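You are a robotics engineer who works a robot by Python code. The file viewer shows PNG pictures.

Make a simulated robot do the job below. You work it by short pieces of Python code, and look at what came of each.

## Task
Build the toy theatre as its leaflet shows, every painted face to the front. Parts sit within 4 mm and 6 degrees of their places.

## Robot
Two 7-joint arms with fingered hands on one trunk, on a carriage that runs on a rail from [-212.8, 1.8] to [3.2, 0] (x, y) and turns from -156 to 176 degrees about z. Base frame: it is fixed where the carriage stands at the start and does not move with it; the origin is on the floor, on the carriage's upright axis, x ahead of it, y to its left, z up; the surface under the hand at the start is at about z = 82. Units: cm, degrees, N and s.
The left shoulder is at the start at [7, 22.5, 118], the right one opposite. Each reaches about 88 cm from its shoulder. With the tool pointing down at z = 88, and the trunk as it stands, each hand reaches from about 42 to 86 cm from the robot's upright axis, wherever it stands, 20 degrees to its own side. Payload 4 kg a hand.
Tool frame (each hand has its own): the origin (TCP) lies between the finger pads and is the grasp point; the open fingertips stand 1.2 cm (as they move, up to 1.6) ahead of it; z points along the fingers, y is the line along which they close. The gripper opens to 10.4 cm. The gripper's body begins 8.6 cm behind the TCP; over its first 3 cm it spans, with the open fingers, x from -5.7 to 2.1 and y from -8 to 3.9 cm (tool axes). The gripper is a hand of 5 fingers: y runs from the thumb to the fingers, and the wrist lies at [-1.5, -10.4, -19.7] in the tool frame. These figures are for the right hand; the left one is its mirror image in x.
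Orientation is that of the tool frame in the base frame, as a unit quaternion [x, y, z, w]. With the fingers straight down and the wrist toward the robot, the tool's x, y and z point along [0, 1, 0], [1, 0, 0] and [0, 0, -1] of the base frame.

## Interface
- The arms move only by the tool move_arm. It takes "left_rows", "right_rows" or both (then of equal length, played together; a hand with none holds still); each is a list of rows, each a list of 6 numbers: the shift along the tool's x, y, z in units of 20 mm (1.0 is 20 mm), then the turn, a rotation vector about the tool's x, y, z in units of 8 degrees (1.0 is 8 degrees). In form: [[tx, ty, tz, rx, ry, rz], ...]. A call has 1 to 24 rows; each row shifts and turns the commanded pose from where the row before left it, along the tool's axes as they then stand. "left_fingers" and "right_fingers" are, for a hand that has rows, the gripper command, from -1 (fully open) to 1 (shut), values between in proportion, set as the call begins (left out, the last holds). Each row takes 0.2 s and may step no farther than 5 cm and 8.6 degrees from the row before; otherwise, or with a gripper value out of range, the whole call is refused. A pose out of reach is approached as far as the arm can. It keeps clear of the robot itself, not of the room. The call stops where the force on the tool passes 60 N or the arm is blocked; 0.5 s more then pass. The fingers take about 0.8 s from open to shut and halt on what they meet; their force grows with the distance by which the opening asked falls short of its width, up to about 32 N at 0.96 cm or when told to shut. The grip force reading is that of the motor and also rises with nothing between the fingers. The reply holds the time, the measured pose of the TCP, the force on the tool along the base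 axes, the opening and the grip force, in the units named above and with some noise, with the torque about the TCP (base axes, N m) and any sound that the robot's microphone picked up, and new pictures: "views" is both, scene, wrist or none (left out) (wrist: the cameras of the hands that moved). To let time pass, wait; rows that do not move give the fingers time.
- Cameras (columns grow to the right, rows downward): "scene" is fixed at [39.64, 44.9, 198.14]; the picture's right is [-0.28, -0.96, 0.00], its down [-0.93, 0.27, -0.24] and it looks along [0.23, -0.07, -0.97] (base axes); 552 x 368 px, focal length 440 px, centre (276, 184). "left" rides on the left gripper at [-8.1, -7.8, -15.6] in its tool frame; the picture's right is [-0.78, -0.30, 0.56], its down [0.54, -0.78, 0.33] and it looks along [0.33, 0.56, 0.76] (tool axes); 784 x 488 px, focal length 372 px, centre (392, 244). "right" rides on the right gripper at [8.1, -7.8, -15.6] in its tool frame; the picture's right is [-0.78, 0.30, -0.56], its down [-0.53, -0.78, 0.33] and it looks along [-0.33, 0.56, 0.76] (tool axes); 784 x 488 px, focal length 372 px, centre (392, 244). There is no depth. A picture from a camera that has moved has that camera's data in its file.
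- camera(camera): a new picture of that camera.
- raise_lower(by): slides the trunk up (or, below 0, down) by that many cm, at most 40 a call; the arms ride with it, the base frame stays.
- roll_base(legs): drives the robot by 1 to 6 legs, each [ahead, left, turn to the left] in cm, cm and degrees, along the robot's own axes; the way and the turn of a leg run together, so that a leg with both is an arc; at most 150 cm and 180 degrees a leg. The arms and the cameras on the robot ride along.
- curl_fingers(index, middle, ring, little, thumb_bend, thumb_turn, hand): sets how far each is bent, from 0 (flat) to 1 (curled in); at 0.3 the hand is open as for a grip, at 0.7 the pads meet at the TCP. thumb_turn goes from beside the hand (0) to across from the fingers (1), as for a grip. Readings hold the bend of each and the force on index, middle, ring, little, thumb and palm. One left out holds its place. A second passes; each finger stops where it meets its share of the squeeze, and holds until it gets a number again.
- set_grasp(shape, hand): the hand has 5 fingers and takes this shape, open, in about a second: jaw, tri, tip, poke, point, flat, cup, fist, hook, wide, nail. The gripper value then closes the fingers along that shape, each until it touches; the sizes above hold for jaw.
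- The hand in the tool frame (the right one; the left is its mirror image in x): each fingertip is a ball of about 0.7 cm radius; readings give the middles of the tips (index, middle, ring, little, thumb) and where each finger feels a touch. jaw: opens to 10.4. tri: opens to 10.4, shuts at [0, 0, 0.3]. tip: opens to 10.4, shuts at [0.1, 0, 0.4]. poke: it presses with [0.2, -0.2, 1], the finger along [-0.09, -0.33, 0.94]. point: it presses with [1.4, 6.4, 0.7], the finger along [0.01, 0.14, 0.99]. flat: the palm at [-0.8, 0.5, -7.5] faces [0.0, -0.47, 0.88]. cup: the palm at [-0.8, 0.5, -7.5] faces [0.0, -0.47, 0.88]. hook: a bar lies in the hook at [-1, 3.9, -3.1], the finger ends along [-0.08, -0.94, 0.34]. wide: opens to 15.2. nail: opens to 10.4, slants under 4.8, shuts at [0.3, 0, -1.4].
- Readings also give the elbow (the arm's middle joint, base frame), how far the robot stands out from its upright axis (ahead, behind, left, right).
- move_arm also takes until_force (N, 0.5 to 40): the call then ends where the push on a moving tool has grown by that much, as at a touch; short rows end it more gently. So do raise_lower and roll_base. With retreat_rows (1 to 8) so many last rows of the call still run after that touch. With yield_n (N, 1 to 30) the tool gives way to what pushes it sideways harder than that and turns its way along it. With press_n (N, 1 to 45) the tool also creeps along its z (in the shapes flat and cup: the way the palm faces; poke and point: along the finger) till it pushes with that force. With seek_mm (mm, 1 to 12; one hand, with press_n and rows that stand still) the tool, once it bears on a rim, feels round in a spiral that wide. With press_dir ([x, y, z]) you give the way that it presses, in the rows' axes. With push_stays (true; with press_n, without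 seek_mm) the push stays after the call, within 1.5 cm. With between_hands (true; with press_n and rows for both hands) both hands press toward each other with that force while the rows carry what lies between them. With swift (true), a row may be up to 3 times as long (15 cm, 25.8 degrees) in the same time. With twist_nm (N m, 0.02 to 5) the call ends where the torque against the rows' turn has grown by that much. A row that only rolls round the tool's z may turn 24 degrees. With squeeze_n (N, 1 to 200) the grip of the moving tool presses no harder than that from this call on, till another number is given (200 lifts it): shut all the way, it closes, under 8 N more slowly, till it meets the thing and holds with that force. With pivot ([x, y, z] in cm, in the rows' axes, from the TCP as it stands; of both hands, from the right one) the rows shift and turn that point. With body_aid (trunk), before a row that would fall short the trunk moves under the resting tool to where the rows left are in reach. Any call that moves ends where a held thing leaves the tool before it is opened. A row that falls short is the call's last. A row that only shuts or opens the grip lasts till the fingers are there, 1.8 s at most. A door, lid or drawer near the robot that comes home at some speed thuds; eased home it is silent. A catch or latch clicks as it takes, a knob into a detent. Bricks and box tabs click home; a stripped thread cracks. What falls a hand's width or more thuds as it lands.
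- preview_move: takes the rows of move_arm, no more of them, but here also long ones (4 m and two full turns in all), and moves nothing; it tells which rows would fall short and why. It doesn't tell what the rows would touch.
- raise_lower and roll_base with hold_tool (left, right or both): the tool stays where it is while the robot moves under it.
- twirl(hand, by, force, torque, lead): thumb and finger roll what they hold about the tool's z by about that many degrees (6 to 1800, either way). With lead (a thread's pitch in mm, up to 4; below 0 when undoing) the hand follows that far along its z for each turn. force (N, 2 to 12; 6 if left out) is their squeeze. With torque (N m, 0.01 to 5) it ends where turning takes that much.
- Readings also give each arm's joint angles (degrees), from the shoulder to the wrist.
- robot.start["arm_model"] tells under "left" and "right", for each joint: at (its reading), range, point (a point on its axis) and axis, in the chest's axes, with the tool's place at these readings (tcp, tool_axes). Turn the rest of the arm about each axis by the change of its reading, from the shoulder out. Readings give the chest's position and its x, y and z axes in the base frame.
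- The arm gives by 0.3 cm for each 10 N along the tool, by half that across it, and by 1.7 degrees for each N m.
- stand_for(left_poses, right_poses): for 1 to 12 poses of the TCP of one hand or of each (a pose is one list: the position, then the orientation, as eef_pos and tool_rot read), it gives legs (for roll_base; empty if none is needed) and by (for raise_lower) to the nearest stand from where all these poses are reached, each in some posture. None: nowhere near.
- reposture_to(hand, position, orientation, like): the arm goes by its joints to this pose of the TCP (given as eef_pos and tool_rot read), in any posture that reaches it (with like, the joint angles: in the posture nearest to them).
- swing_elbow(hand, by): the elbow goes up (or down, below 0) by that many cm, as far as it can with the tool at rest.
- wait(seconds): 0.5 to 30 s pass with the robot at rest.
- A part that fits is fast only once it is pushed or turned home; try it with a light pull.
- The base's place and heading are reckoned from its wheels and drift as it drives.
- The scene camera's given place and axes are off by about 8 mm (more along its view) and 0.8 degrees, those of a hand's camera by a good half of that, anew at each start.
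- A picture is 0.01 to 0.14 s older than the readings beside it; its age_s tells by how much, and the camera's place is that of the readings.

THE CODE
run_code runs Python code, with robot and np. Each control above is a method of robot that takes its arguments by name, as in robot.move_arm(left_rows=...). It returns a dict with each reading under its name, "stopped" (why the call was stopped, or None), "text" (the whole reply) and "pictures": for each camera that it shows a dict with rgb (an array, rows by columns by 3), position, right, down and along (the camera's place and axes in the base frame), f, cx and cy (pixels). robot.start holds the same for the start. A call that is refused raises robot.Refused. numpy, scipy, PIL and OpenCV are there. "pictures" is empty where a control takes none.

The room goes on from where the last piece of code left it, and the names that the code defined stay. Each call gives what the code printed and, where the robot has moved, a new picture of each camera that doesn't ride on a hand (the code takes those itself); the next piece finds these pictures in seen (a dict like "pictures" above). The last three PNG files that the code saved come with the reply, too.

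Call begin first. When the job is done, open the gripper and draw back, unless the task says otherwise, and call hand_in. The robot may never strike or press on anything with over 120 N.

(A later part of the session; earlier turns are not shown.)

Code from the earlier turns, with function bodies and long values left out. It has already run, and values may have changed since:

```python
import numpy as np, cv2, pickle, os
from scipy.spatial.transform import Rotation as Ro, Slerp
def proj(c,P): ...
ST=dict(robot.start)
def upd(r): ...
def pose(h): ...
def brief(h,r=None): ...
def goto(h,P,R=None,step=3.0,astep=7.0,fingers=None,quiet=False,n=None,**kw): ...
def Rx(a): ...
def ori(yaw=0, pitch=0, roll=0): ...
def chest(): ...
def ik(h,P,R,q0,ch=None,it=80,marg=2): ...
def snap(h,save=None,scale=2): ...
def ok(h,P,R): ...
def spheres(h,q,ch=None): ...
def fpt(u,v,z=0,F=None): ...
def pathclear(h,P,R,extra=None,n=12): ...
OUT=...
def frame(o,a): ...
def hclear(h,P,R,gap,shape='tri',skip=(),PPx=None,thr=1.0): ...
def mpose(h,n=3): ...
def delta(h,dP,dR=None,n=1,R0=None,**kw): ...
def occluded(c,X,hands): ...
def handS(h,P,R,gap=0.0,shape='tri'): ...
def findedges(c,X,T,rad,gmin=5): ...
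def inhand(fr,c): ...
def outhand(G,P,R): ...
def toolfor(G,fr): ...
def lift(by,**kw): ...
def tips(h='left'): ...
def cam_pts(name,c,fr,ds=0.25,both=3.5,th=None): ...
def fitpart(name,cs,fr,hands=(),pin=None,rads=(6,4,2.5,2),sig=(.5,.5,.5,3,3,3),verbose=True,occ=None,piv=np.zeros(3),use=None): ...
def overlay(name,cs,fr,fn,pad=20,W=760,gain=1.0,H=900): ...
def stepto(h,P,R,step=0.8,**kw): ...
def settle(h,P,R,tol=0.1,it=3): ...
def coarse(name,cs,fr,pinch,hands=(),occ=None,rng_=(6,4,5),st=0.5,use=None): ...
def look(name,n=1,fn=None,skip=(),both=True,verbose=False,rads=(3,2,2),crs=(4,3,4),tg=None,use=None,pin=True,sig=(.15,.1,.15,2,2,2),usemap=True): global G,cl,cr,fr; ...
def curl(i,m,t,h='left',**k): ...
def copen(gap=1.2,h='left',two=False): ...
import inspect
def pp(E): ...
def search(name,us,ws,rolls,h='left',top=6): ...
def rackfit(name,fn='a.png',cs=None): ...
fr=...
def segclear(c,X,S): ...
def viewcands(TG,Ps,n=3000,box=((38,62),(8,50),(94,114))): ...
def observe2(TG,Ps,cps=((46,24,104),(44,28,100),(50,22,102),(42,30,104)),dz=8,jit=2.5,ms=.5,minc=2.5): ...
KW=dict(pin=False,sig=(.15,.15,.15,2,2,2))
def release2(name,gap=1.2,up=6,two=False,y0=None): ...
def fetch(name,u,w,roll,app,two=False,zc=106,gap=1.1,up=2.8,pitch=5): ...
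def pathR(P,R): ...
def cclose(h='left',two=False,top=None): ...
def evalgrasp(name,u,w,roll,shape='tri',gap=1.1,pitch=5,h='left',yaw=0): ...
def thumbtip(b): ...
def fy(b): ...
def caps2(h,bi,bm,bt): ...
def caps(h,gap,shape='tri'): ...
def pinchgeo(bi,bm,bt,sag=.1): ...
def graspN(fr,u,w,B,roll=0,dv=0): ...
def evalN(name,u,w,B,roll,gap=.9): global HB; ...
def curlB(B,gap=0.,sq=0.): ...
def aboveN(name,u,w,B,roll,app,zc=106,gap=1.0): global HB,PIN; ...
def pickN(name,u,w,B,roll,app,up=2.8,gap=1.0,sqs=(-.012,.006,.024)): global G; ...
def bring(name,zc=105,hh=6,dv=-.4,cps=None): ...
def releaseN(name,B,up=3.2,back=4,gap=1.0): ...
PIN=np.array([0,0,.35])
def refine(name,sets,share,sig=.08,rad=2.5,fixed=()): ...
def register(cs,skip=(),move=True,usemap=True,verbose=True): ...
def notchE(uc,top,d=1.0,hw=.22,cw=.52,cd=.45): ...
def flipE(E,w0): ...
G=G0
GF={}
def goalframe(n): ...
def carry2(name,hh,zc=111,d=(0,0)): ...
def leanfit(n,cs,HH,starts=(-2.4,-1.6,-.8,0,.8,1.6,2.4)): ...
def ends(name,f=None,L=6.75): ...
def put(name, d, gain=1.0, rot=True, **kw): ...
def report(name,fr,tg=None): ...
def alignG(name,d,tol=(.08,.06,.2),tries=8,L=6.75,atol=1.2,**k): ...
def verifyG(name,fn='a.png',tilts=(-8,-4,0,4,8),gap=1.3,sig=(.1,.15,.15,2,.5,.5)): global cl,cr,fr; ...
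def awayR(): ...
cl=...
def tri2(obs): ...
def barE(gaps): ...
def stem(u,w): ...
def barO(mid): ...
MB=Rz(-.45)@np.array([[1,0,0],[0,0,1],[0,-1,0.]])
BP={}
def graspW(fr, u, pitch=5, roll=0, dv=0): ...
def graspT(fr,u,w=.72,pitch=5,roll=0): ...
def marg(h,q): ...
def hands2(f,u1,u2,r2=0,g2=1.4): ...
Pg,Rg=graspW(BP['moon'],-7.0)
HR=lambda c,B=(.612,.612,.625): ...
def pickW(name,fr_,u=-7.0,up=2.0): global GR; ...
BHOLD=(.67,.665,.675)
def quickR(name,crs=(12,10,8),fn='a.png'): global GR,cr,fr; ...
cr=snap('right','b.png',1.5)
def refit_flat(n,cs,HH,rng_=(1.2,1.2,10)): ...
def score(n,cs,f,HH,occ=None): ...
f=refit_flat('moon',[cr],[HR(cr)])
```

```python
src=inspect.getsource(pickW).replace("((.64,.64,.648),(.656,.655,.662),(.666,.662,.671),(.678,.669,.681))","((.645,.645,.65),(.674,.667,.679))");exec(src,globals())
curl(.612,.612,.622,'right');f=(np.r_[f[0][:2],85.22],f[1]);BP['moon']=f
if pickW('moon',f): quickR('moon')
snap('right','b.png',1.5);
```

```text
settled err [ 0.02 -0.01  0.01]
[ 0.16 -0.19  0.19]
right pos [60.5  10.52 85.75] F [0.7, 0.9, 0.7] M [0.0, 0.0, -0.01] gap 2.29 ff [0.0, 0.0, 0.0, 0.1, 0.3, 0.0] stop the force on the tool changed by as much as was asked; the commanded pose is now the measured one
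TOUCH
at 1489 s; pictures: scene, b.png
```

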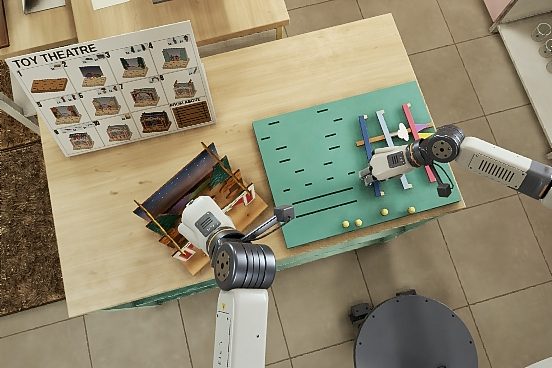

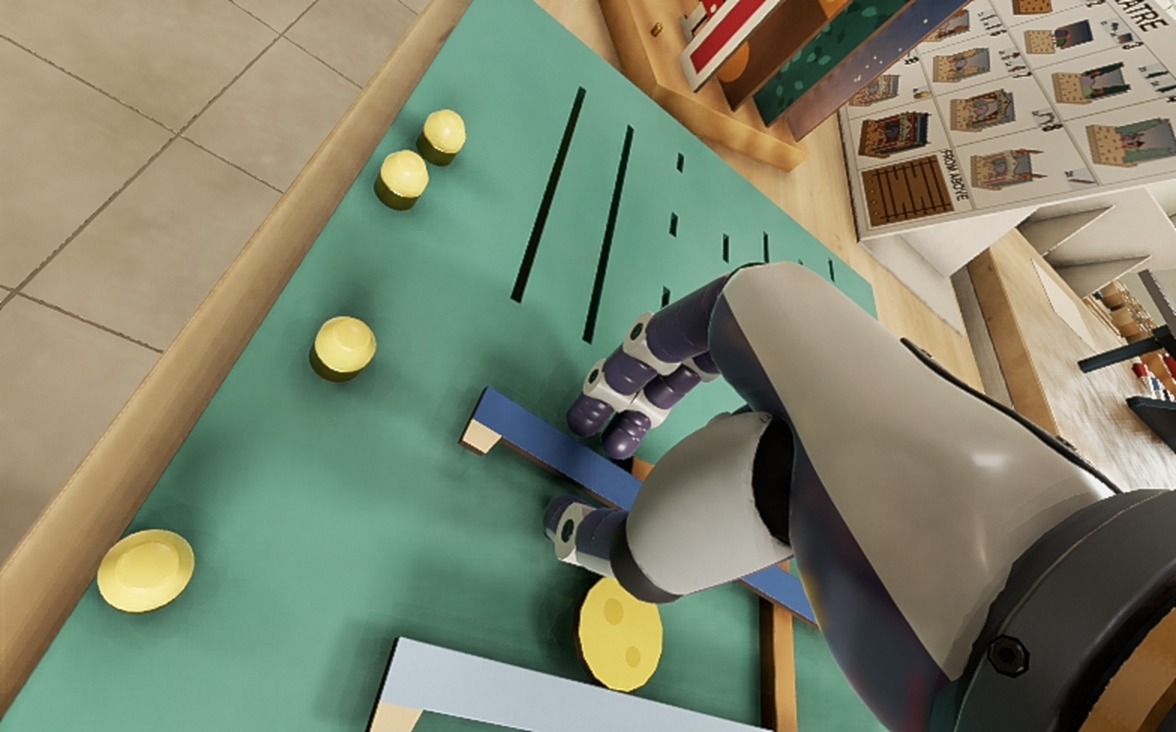

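```python
tips('right');print(ST['left_contact_force'])
def closeW(name,fr_,up=2.0):
    global GR
    for a in((.645,.645,.65),(.674,.667,.679)): curl(*a,'right');tips('right')
    P,R=pose('right');GR=(R.T@(fr_[0]-P),R.T@fr_[1])
    if ST['right_finger forces'][4]<3.5: print('NO GRIP');return False
    r=lift(up,until_force=5);upd(robot.wait(seconds=1));brief('right');tips('right');return True
Pg,Rg=graspW(f,-7.25);stepto('right',Pg,Rg);settle('right',Pg,Rg,tol=.1,it=3);brief('right');tips('right')
if max(ST['right_finger forces'])<.6 and closeW('moon',f): quickR('moon')
snap('right','b.png',1.5);
```

```text
1488.5 [[0.57, 1.88, 0.37], [-1.14, 1.85, 0.41]] [-0.03, -1.93, 0.27] [None, None, None, None, [0.32, -2.17, 1.28]] [0.0, 0.0, 0.0, 0.1, 0.3, 0.0] [0.61, 0.61, 1.0, 1.0, 0.62, 1.0]
[-0.2, 0.6, 0.3]
settled err [-0.09  0.    0.1 ]
right pos [60.01 10.74 85.66] F [1.0, 0.1, 2.8] M [-0.05, 0.02, 0.01] gap 2.17 ff [0.0, 0.0, 0.1, 0.0, 2.5, 0.1] stop None
1490.4 [[0.57, 1.88, 0.37], [-1.14, 1.85, 0.41]] [0.28, -1.82, 0.33] [None, None, None, None, [0.53, -2.07, 1.2]] [0.0, 0.0, 0.1, 0.0, 2.5, 0.1] [0.61, 0.61, 1.0, 1.0, 0.61, 1.0]
at 1490 s; pictures: scene, b.png
```

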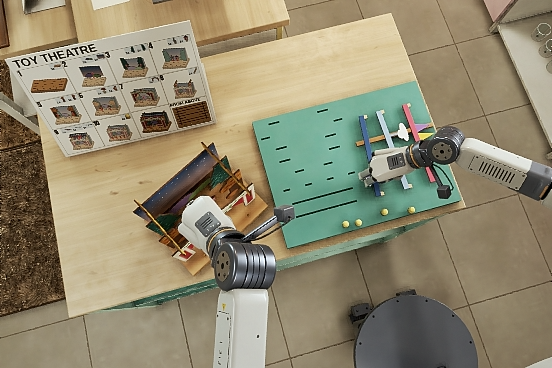

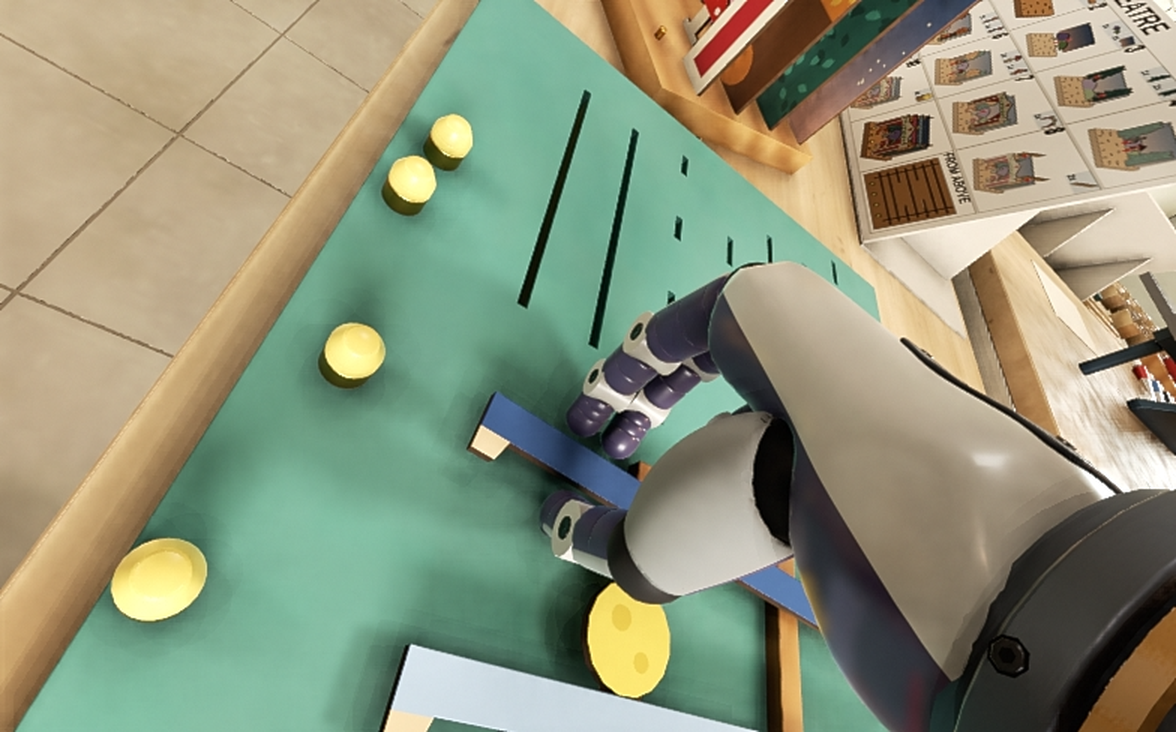

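```python
lift(.5);Pg,Rg=graspW(f,-7.2,pitch=-1,dv=-.08);print(Pg)
stepto('right',Pg+[0,0,.4],Rg);settle('right',Pg+[0,0,.4],Rg,tol=.08,it=4);r=lift(Pg[2]-mpose('right',2)[0][2],until_force=2.5);print(mpose('right',2)[0]-Pg);brief('right');tips('right')
if max(ST['right_finger forces'])<.8 and closeW('moon',f): quickR('moon')
snap('right','b.png',1.5);
```

```text
[60.15 10.76 85.64]
settled err [-0.08 -0.06  0.03]
[-0.08 -0.   -0.07]
right pos [60.06 10.76 85.57] F [-1.1, 0.1, -0.9] M [-0.01, -0.02, 0.0] gap 2.31 ff [0.0, 0.1, 0.0, 0.0, 0.0, 0.0] stop None
1497.6 [[0.57, 1.88, 0.37], [-1.14, 1.85, 0.41]] [-0.16, -1.87, 0.28] [None, None, None, None, [0.53, -2.07, 1.2]] [0.0, 0.1, 0.0, 0.0, 0.0, 0.0] [0.61, 0.61, 1.0, 1.0, 0.62, 1.0]
1498.4 [[0.64, 1.46, 0.42], [-1.08, 1.48, 0.38]] [0.06, -1.33, 0.26] [None, None, None, None, [0.53, -2.07, 1.2]] [0.0, 0.0, 0.0, 0.0, 0.1, 0.1] [0.64, 0.64, 1.0, 1.0, 0.66, 1.0]
1499.6 [[0.64, 1.17, 0.45], [-1.05, 1.16, 0.37]] [-0.09, -1.38, 0.27] [[0.61, 0.7, 0.38], [-1.18, 0.8, 0.35], None, None, [-0.04, -0.71, 0.34]] [4.5, 2.8, 0.1, 0.1, 7.2, 0.0] [0.67, 0.66, 1.0, 1.0, 0.66, 1.0]
right pos [60.13 10.78 87.63] F [-1.0, 0.2, 1.1] M [-0.01, -0.02, 0.02] gap 1.02 ff [4.6, 2.6, 0.1, 0.0, 7.3, 0.0] stop None
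1502.5 [[0.64, 1.17, 0.45], [-1.05, 1.16, 0.37]] [-0.09, -1.38, 0.27] [[0.68, 0.76, 0.42], [-1.07, 0.75, 0.3], None, None, [-0.05, -0.68, 0.21]] [4.6, 2.6, 0.1, 0.0, 7.3, 0.0] [0.66, 0.66, 1.0, 1.0, 0.66, 1.0]
change [-5.59 -2.13  4.51] pinch at [-7.2   0.1   0.79]
at 1503 s; pictures: scene, a.png, b.png
```

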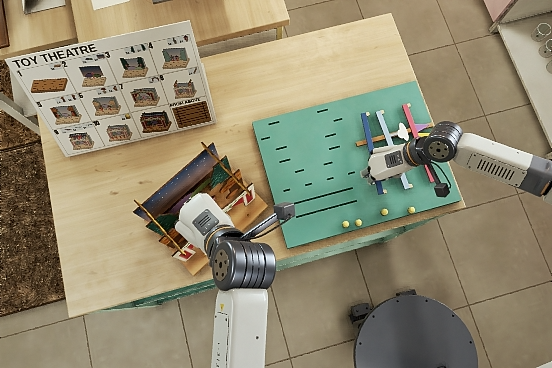

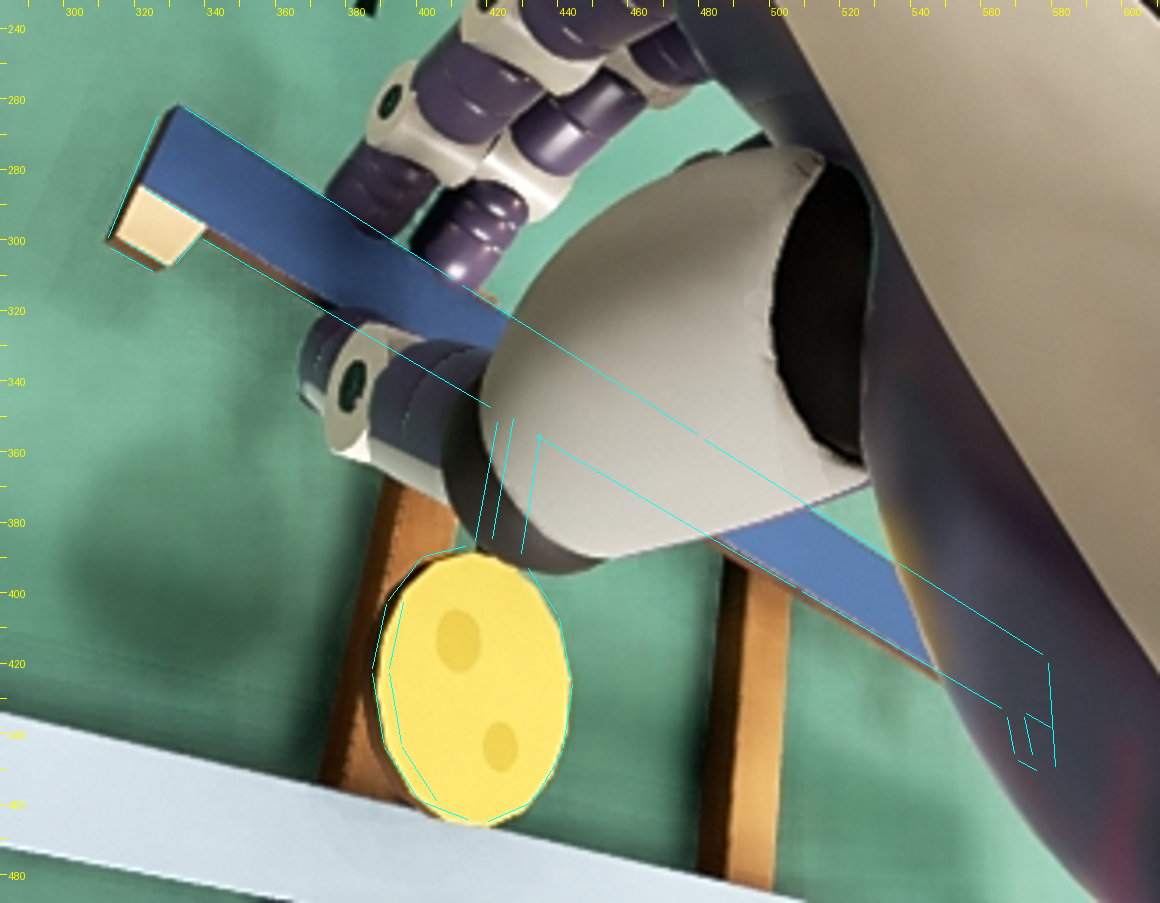

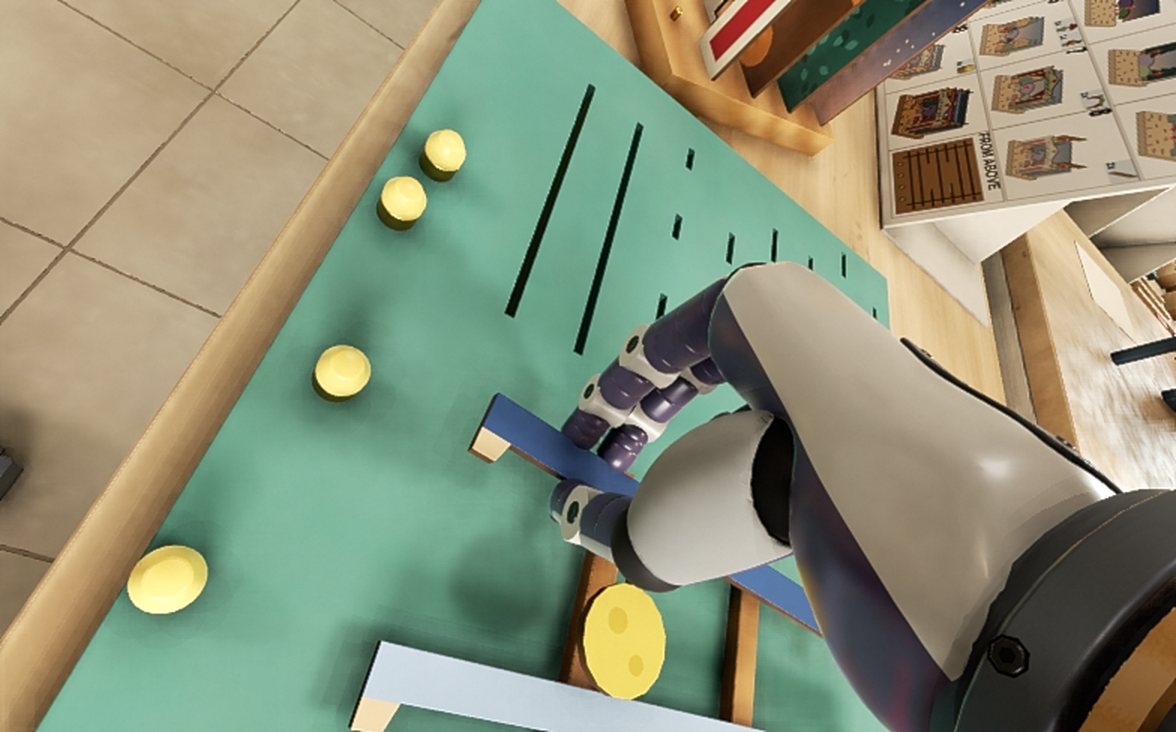

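```python
delta('right',[0,0,4],n=6);quickR('moon',crs=(6,4,10));tips('right')
FH=frame([63,3,101],33);FH=(FH[0],FH[1]@Rx(-25));P1,R1=toolfor(GR,FH);P0,R0=pose('right')
rv=Ro.from_matrix(R0.T@R1).as_rotvec();q=np.array(ST['right_joint angles'])
for t in np.linspace(0,1,7):
    P=P0+[0,0,8]+(P1-P0-[0,0,8])*t;R=R0@Ro.from_rotvec(rv*t).as_matrix();q,e=ik('right',P,R,q);o,M=outhand(GR,P,R);X=o+np.c_[OUT['moon'][:,0],0*OUT['moon'][:,0],OUT['moon'][:,1]]@M.T;S=spheres('right',q)
    print(q.round(0),round(e,2),'bar min z',X[:,2].min().round(1),'arm min z',(S[:,2]-S[:,3]).min().round(1))
print(chest()[0])
```

```text
change [ 2.19  2.22 -2.96] pinch at [-7.34  0.06  0.78]
1504.2 [[0.64, 1.17, 0.45], [-1.05, 1.16, 0.37]] [-0.09, -1.38, 0.27] [[0.64, 0.67, 0.44], [-1.19, 0.7, 0.36], None, None, [-0.01, -0.69, 0.31]] [4.6, 2.6, 0.0, 0.0, 7.2, 0.0] [0.66, 0.66, 1.0, 1.0, 0.66, 1.0]
[ 62.   6. -74.  64.  79. -58. -35.] 0.0 bar min z 98.8 arm min z 98.2
[ 57.  14. -73.  77.  70. -45. -25.] 0.0 bar min z 99.1 arm min z 97.8
[ 50.  19. -71.  86.  56. -32. -13.] 0.0 bar min z 98.4 arm min z 97.0
[ 38.  20. -63.  91.  36. -23.  -2.] 0.0 bar min z 97.7 arm min z 96.3
[ 23.  16. -51.  93.  19. -14.   1.] 0.0 bar min z 97.1 arm min z 95.8
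[ 11.   8. -41.  90.   9.  -1.  -0.] 0.0 bar min z 96.5 arm min z 95.4
[  4.  -1. -33.  84.   4.  16.  -4.] 0.0 bar min z 96.0 arm min z 93.3
[  3.03  -0.02 136.47]
at 1504 s; pictures: scene, a.png
```

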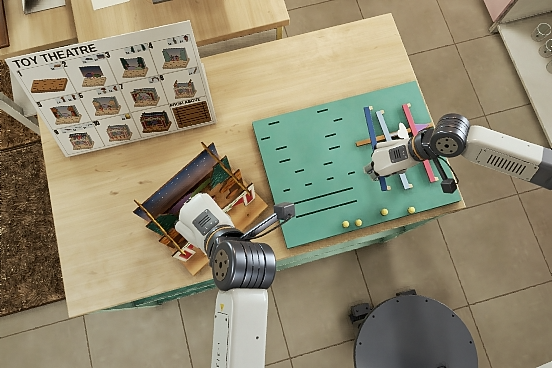

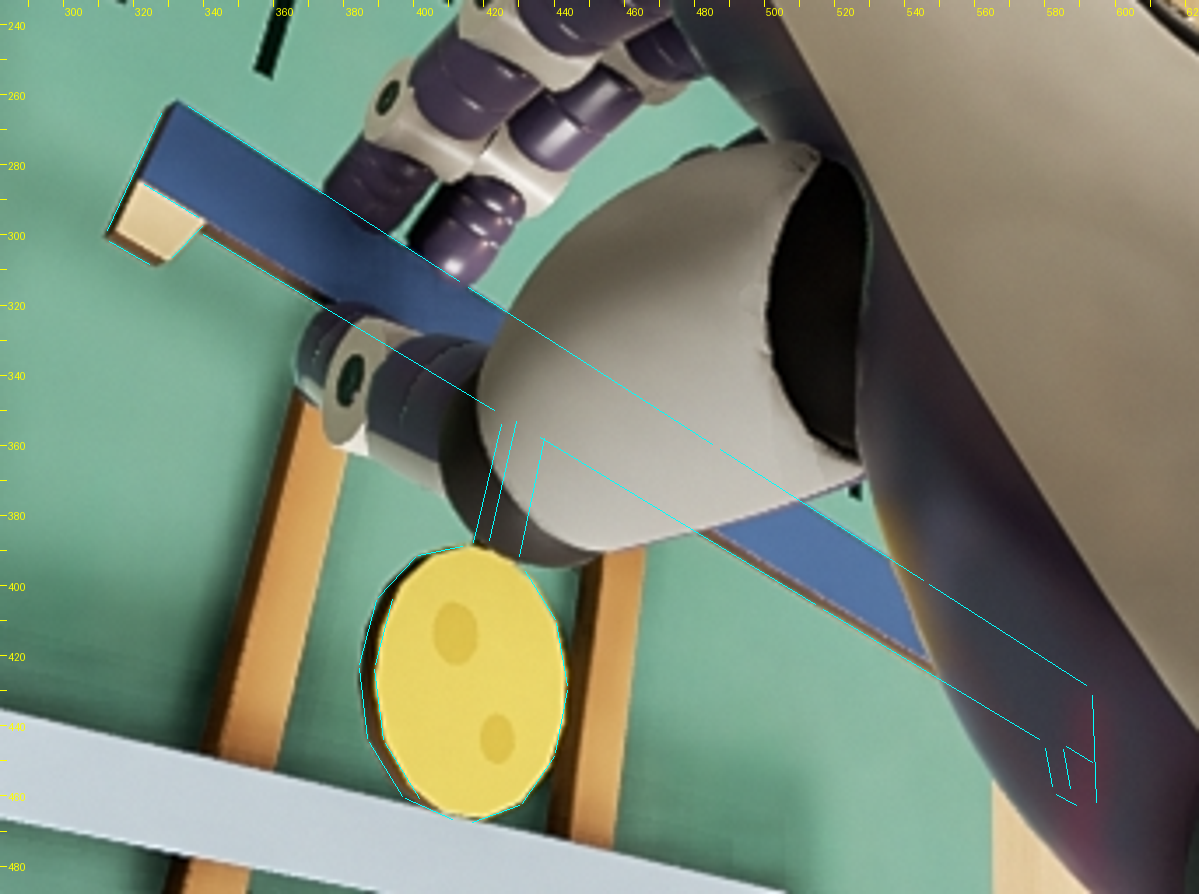

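```python
def toHand(name,FH):
    P0,R0=pose('right');P1,R1=toolfor(GR,FH);goto('right',np.r_[P0[:2],99.5],R0,step=1.2,quiet=True)
    if not ok('right',P1,R1):return False
    goto('right',P1,R1,step=1.2,astep=3.5);tips('right');print(ST['right_joint angles']);return True
def lookR2(name,crs=(5,5,5),fn='a.png',gapL=1.4,sig=(.2,.2,.2,2,2,2)):
    global GR,fr,cl,cr
    upd(robot.wait(seconds=.5));cl=snap('left');cr=snap('right');HH=[HR(cr,BHOLD),handS('left',cl['TP'],cl['TR'],gapL)];pinch=cr['TP']+cr['TR']@[0,0,.33];f0=fr=outhand(GR,cr['TP'],cr['TR'])
    if crs: fr=coarse(name,[cl,cr],fr,pinch,HH,None,crs,st=.5)
    fr=fitpart(name,[cl,cr],fr,HH,sig=sig,rads=(5,3,2,2),piv=fr[1].T@(pinch-fr[0]),verbose=False);GR=inhand(fr,cr)
    print('change',Ro.from_matrix(f0[1].T@fr[1]).as_rotvec(degrees=True),'R pinch at',fr[1].T@(pinch-fr[0]),'L pinch at',fr[1].T@(cl['TP']+cl['TR']@[0,0,.33]-fr[0]))
    if fn: overlay(name,[cl,cr],fr,fn,pad=25)
def leftTo(name,u,hh):
    f=outhand(GR,*pose('right'));P2,R2=graspT(f,u,.72+hh);Pm=P2+[-2,6,7];print('path',pathclear('left',Pm,R2,None))
    if pathclear('left',Pm,R2,None).min()<1.5 or not ok('left',Pm,R2):return False
    goto('left',Pm,R2,step=2.5,astep=5,quiet=True)
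    if not ok('left',P2,R2):return False
    goto('left',P2,R2,step=1.5);print(ST['left_joint angles']);return True
if toHand('moon',FH):
    copen(1.4)
    if leftTo('moon',.3,7): lookR2('moon');snap('left','b.png',1.5)
```

```text
right at [ 58.98   9.08 101.58] err [-0.09 -0.13 -0.23] aerr 0.6 F [-0.3, 0.4, -1.4] gap 1.01 stop None
1511.3 [[0.64, 1.17, 0.45], [-1.05, 1.16, 0.37]] [-0.03, -1.17, 0.21] [[0.56, 0.66, 0.35], [-1.09, 0.63, 0.34], None, None, [-0.04, -0.76, 0.29]] [4.7, 2.4, 0.0, 0.1, 7.2, 0.0] [0.66, 0.67, 1.0, 1.0, 0.66, 1.0]
[4.8, 0.2, -34.8, 83.7, 12.4, 17.2, -10.6]
path [10.86  4.84]
left at [ 65.84   4.33 108.06] err [-0.01 -0.05 -0.03] aerr 0.1 F [0.0, -0.7, 0.3] gap 1.58 stop None
[69.1, 12.9, -66.9, 71.9, 47.4, -98.0, 82.6]
change [-0.38  1.68 -1.39] R pinch at [-7.37 -0.05  0.71] L pinch at [ 0.12 -0.06  7.74]
at 1519 s; pictures: scene, a.png, b.png
```

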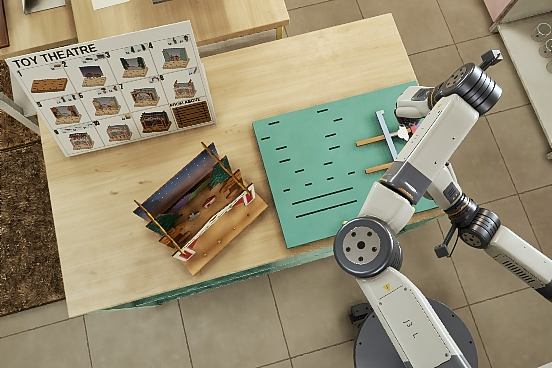

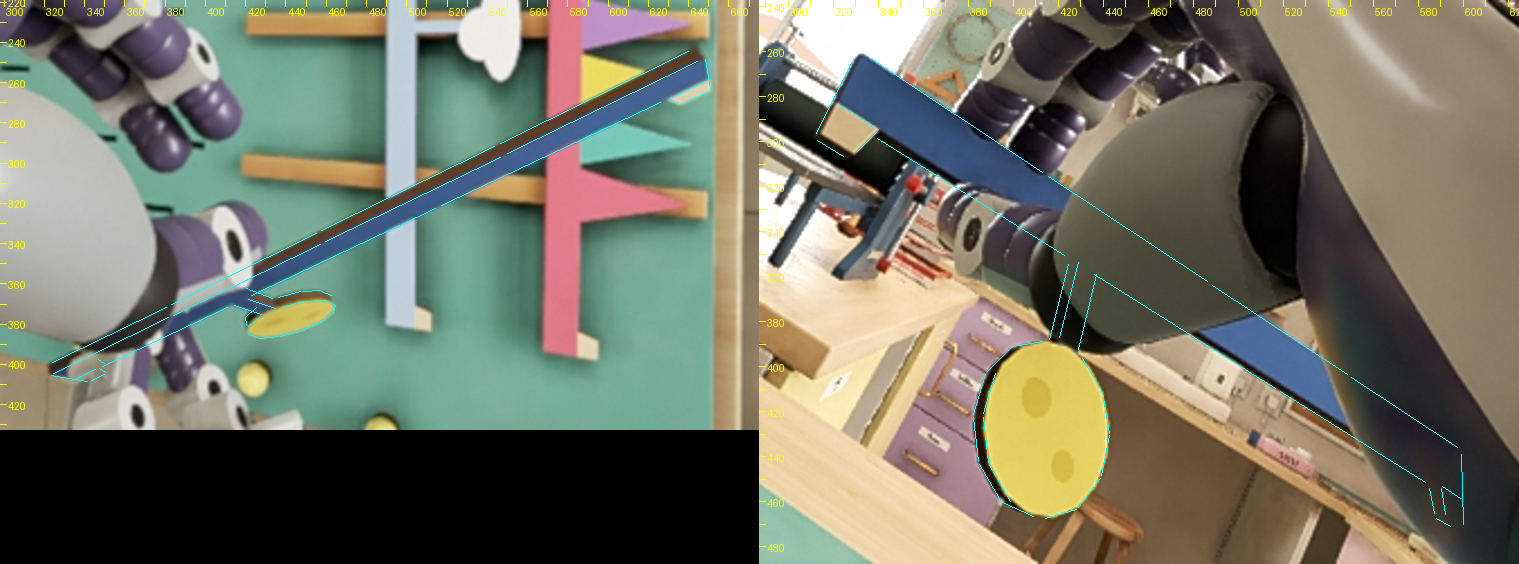

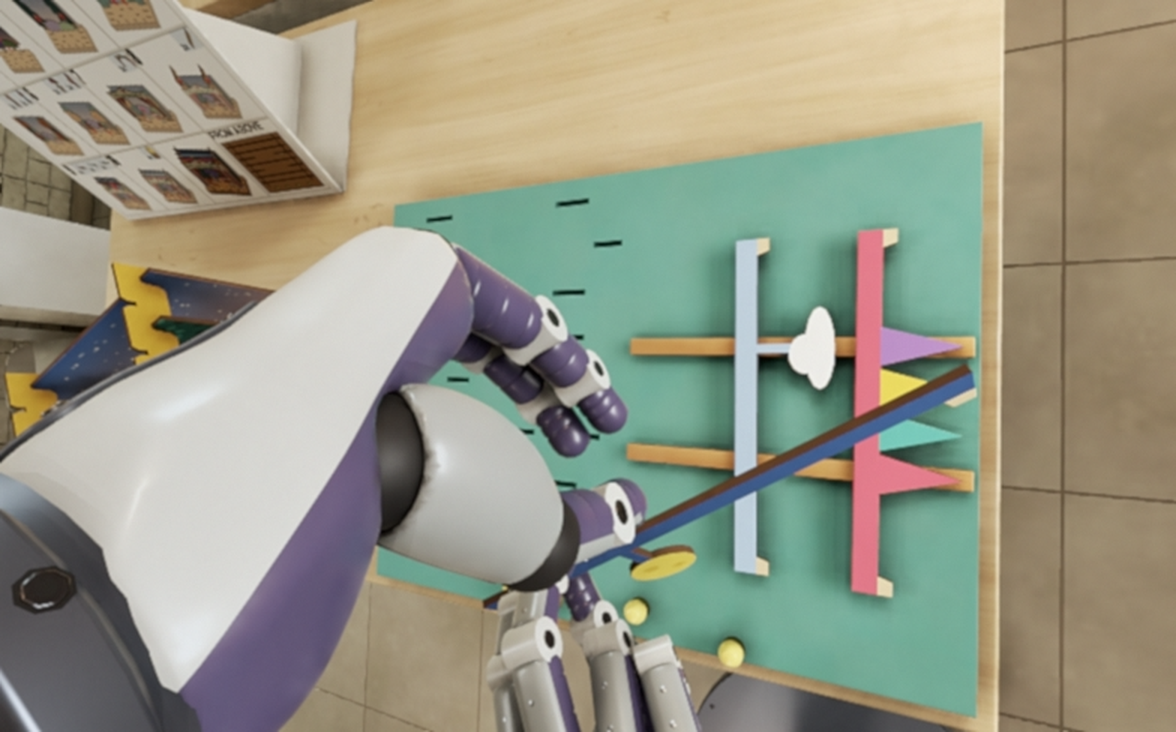

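```python
def relL(f,u,w):
    P2,R2=graspT(f,u,w);P0,R0=cl['TP'],cl['TR'];return delta('left',P2-P0,R2@R0.T,n=max(3,int(np.linalg.norm(P2-P0)/.6)+1),R0=R0,until_force=3)
def handover(name,u):
    global G
    relL(fr,u,3.0);lookR2(name,crs=(2,2,2),fn=None)
    relL(fr,u,2.3);lookR2(name,crs=None,fn=None)
    r=relL(fr,u,.72);lookR2(name,crs=(2,2,2));p=fr[1].T@(cl['TP']+cl['TR']@[0,0,.33]-fr[0])
    if abs(p[1])>.12 or abs(p[2]-.72)>.13: relL(fr,u,.72);lookR2(name,crs=None);p=fr[1].T@(cl['TP']+cl['TR']@[0,0,.33]-fr[0])
    brief('left');brief('right')
    if abs(p[1])>.2 or abs(p[2]-.72)>.2: return False
    curl(.685,.685,.689);curl(.719,.708,.718);upd(robot.wait(seconds=.5));tips();tips('right');G=inhand(fr,cl)
    T=np.array(ST['left_fingertips']);return ST['left_finger forces'][4]>5 and T[0,1]-T[4,1]>1.1
res=handover('moon',.3);print(res);snap('left','b.png',1.5);
```

```text
change [ 0.1  -0.01  0.01] R pinch at [-7.37 -0.    0.73] L pinch at [ 0.33 -0.22  2.88]
change [-0.2   0.    0.03] R pinch at [-7.4  -0.13  0.67] L pinch at [0.23 0.02 2.44]
change [ 0.06 -0.02  0.04] R pinch at [-7.35 -0.02  0.73] L pinch at [0.36 0.04 0.67]
left pos [ 63.37   2.77 101.63] F [0.0, 0.2, -0.2] M [-0.01, 0.04, -0.01] gap 1.58 ff [0.0, 0.0, 0.0, 0.0, 0.1, 0.0] stop None
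right pos [ 58.99   9.08 101.58] F [-0.8, 0.2, -0.4] M [0.02, -0.02, 0.0] gap 1.01 ff [4.7, 2.5, 0.0, 0.0, 7.3, 0.0] stop None
1528.7 [[-0.5, 0.6, 0.34], [1.07, 0.71, 0.37]] [0.12, -0.76, 0.28] [[-0.47, 0.08, 0.14], [1.11, 0.14, 0.45], None, None, [0.07, -0.25, 0.28]] [9.4, 1.6, 0.0, 0.0, 11.5, 0.0] [0.71, 0.7, 1.0, 1.0, 0.7, 1.0]
1528.7 [[0.64, 1.17, 0.45], [-1.05, 1.16, 0.37]] [-0.03, -1.17, 0.21] [[0.56, 0.67, 0.42], [-1.14, 0.68, 0.3], None, None, [0.04, -0.7, 0.26]] [4.5, 2.5, 0.0, 0.0, 7.1, 0.0] [0.66, 0.66, 1.0, 1.0, 0.66, 1.0]
True
at 1529 s; pictures: scene, a.png, b.png
```

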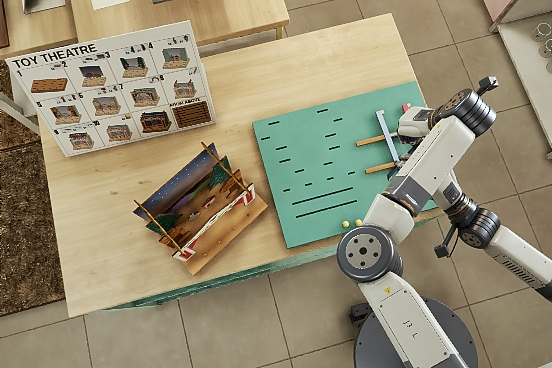

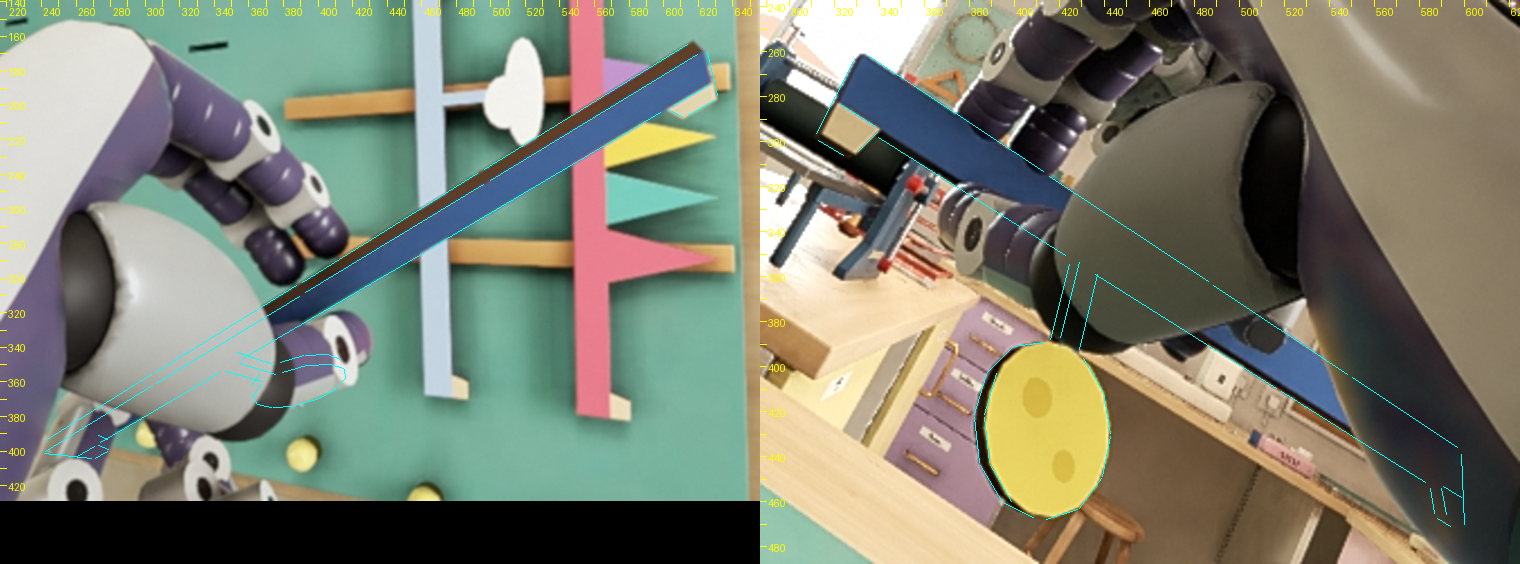

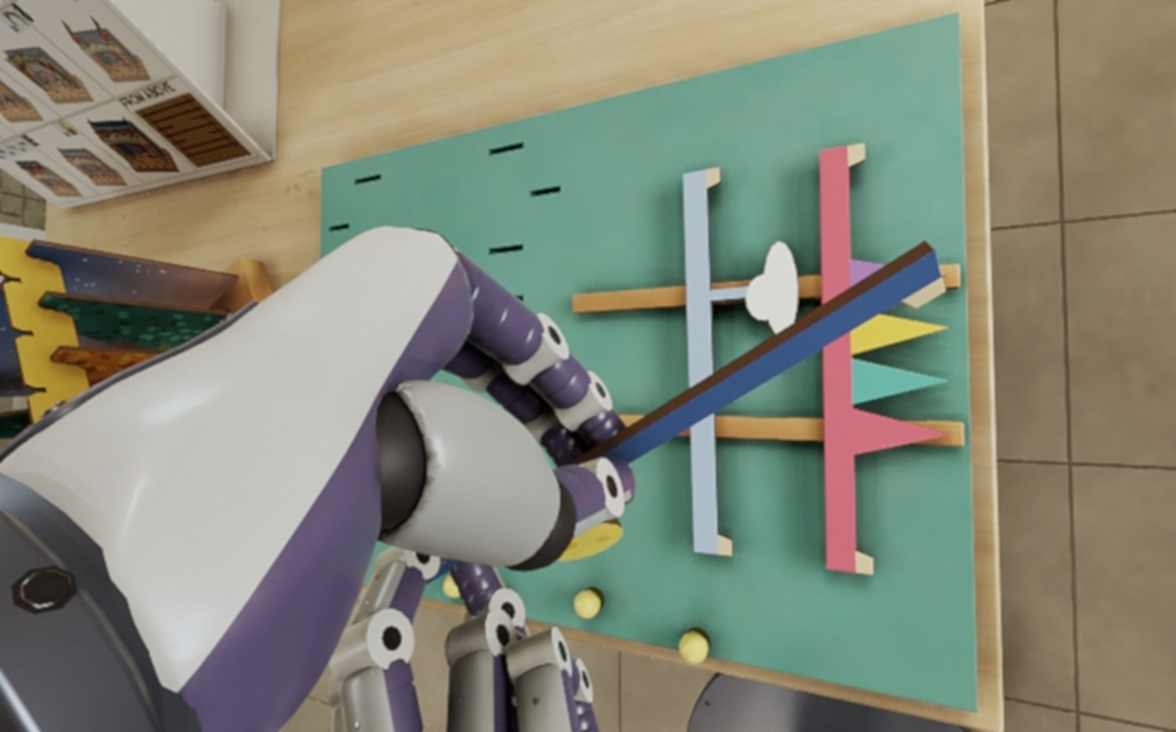

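```python
def letgoR(name):
    curl(.60,.60,.61,'right');tips('right');P,R=pose('right');delta('right',-R[:,2]*5,n=6,until_force=4);tips()
    look(name,crs=(8,4,12),pin=False,sig=(.2,.2,.2,3,3,3),fn='a.png',usemap=False);print('pinch',fr[1].T@(cl['TP']+cl['TR']@PIN-fr[0]))
    P,R=pose('right');goto('right',P+[-4,-8,1],R,quiet=True)
letgoR('moon');P,R=toolfor(G,goalframe('moon'));print(P,hclear('left',P,R,1.2,thr=2.5),ik('left',P,R,[45,50,-55,80,25,-60,40]))
```

```text
1530.0 [[0.62, 2.0, 0.35], [-1.05, 2.0, 0.4]] [-0.05, -2.0, 0.29] [[0.56, 0.67, 0.42], [-1.14, 0.68, 0.3], None, None, [0.04, -0.7, 0.26]] [0.1, 0.0, 0.1, 0.0, 0.0, 0.1] [0.6, 0.6, 1.0, 1.0, 0.61, 1.0]
1532.5 [[-0.58, 0.77, 0.42], [1.2, 0.69, 0.3]] [-0.13, -0.65, 0.29] [[-0.73, 0.3, 0.33], [1.11, 0.19, 0.32], None, None, [-0.06, -0.12, 0.33]] [4.7, 2.5, 0.0, 0.1, 7.1, 0.1] [0.7, 0.7, 1.0, 1.0, 0.71, 1.0]
  ends [[36.44, -28.03, 17.41], [56.24, -25.84, 15.58]] angles [-25.8   3.8   7.4]
pinch [ 0.28 -0.08  0.59]
[ 69.14  58.29 100.73] {'back': (0.61, [0.9, 1.4, 0.4])} (array([ 47.21,  56.8 , -47.19,  56.55,  55.83, -41.26,  23.16]), 0.0021277117900589853)
at 1534 s; pictures: scene, a.png
```

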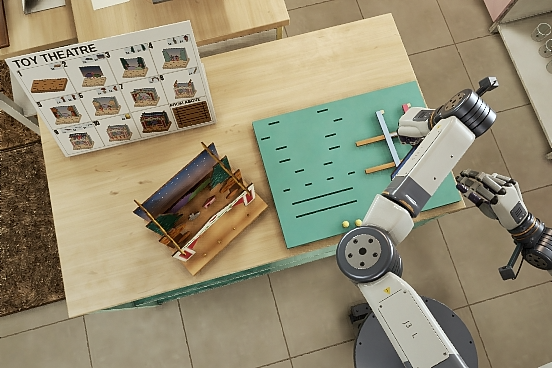

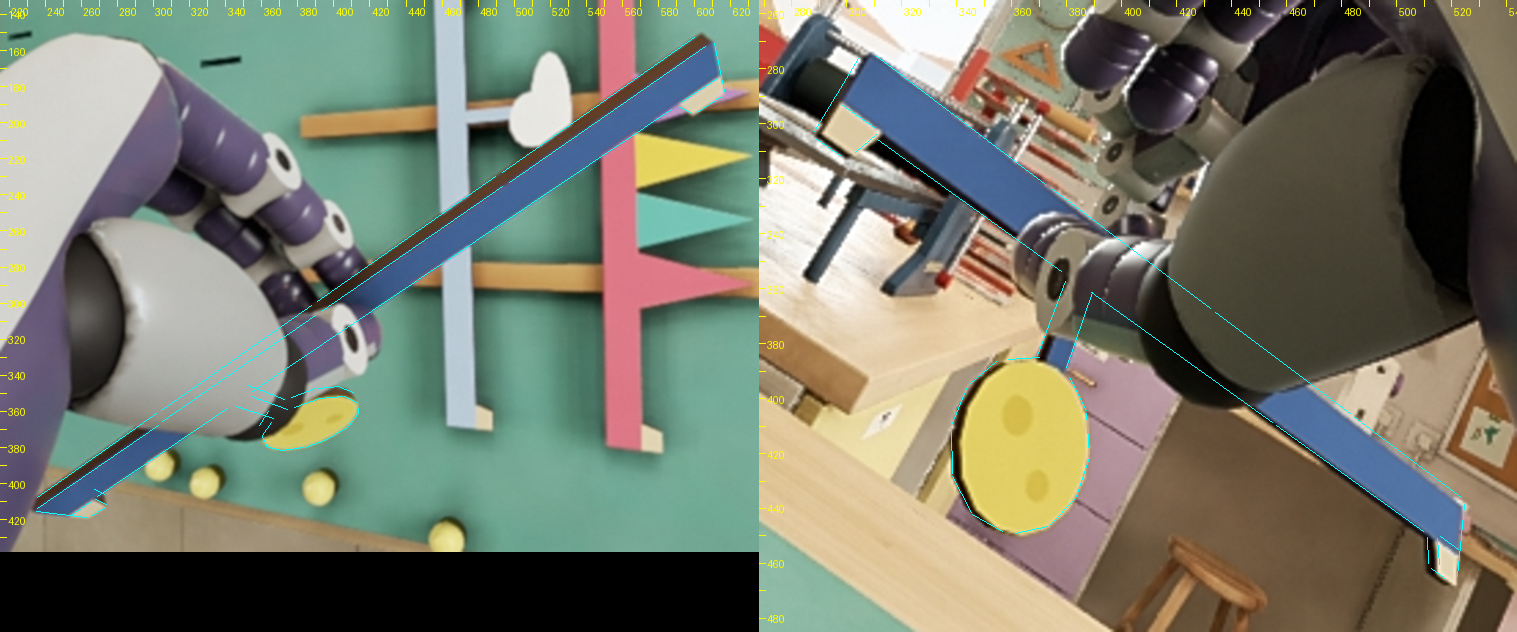

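```python
def barTo(name,hh=8):
    P,R=toolfor(G,goalframe(name));v=GF[name][1]
    if not carry2(name,hh,zc=113):return False
    print(ST['left_joint angles']);goto('right',[52,-6,108],ori(50,45),quiet=True);curl(.3,.3,.3,'right')
    TG=[fpt(10,v,16.7),fpt(11.4,v,19),fpt(-10,v,17),fpt(-10,v,23),fpt(10,v,23),fpt(10,-7,10)]
    if not observe2(TG,[(P+[0,0,2],R),(P,R)],cps=((46,22,110),(52,20,110),(42,26,108)),dz=hh,TS=TG[:2]):return False
    look(name,crs=(4,3,4),fn='a.png',**KW);snap('right','b.png',1.5);snap('left','c.png',1.5);return True
print(pathclear('left',pose('left')[0]+[0,20,11],pose('left')[1],None));print(barTo('moon'))
```

```text
[12.76  5.63]
left at [ 69.25  58.23 108.56] err [ 0.11 -0.06 -0.17] aerr 0.6 F [0.0, -1.1, -0.5] gap 0.06 stop None
1547.9 [[-0.58, 0.77, 0.42], [1.2, 0.69, 0.3]] [-0.13, -0.65, 0.29] [[-0.72, 0.43, 0.3], [1.08, 0.16, 0.31], None, None, [-0.11, -0.14, 0.34]] [4.8, 2.4, 0.0, 0.0, 7.1, 0.1] [0.69, 0.7, 1.0, 1.0, 0.71, 1.0]
[59.8, 63.7, -59.9, 63.2, 62.2, -46.3, 27.2]
views 201 60
views 201 60
views 201 59
179
right at [ 63.83  31.48 104.72] err [-0.05  0.11 -0.14] aerr 0.1 F [0.0, 0.2, 0.0] gap 10.16 stop None
observer [ 47.3   22.34 110.8 ] [ 21.87 -31.7   26.42] 8.74765076540171
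  ends [[-9.97, 4.39, 23.29], [10.03, 4.65, 23.34]] angles [ 0.1 -0.2  0.7]
True
at 1555 s; pictures: scene, a.png, b.png, c.png
```

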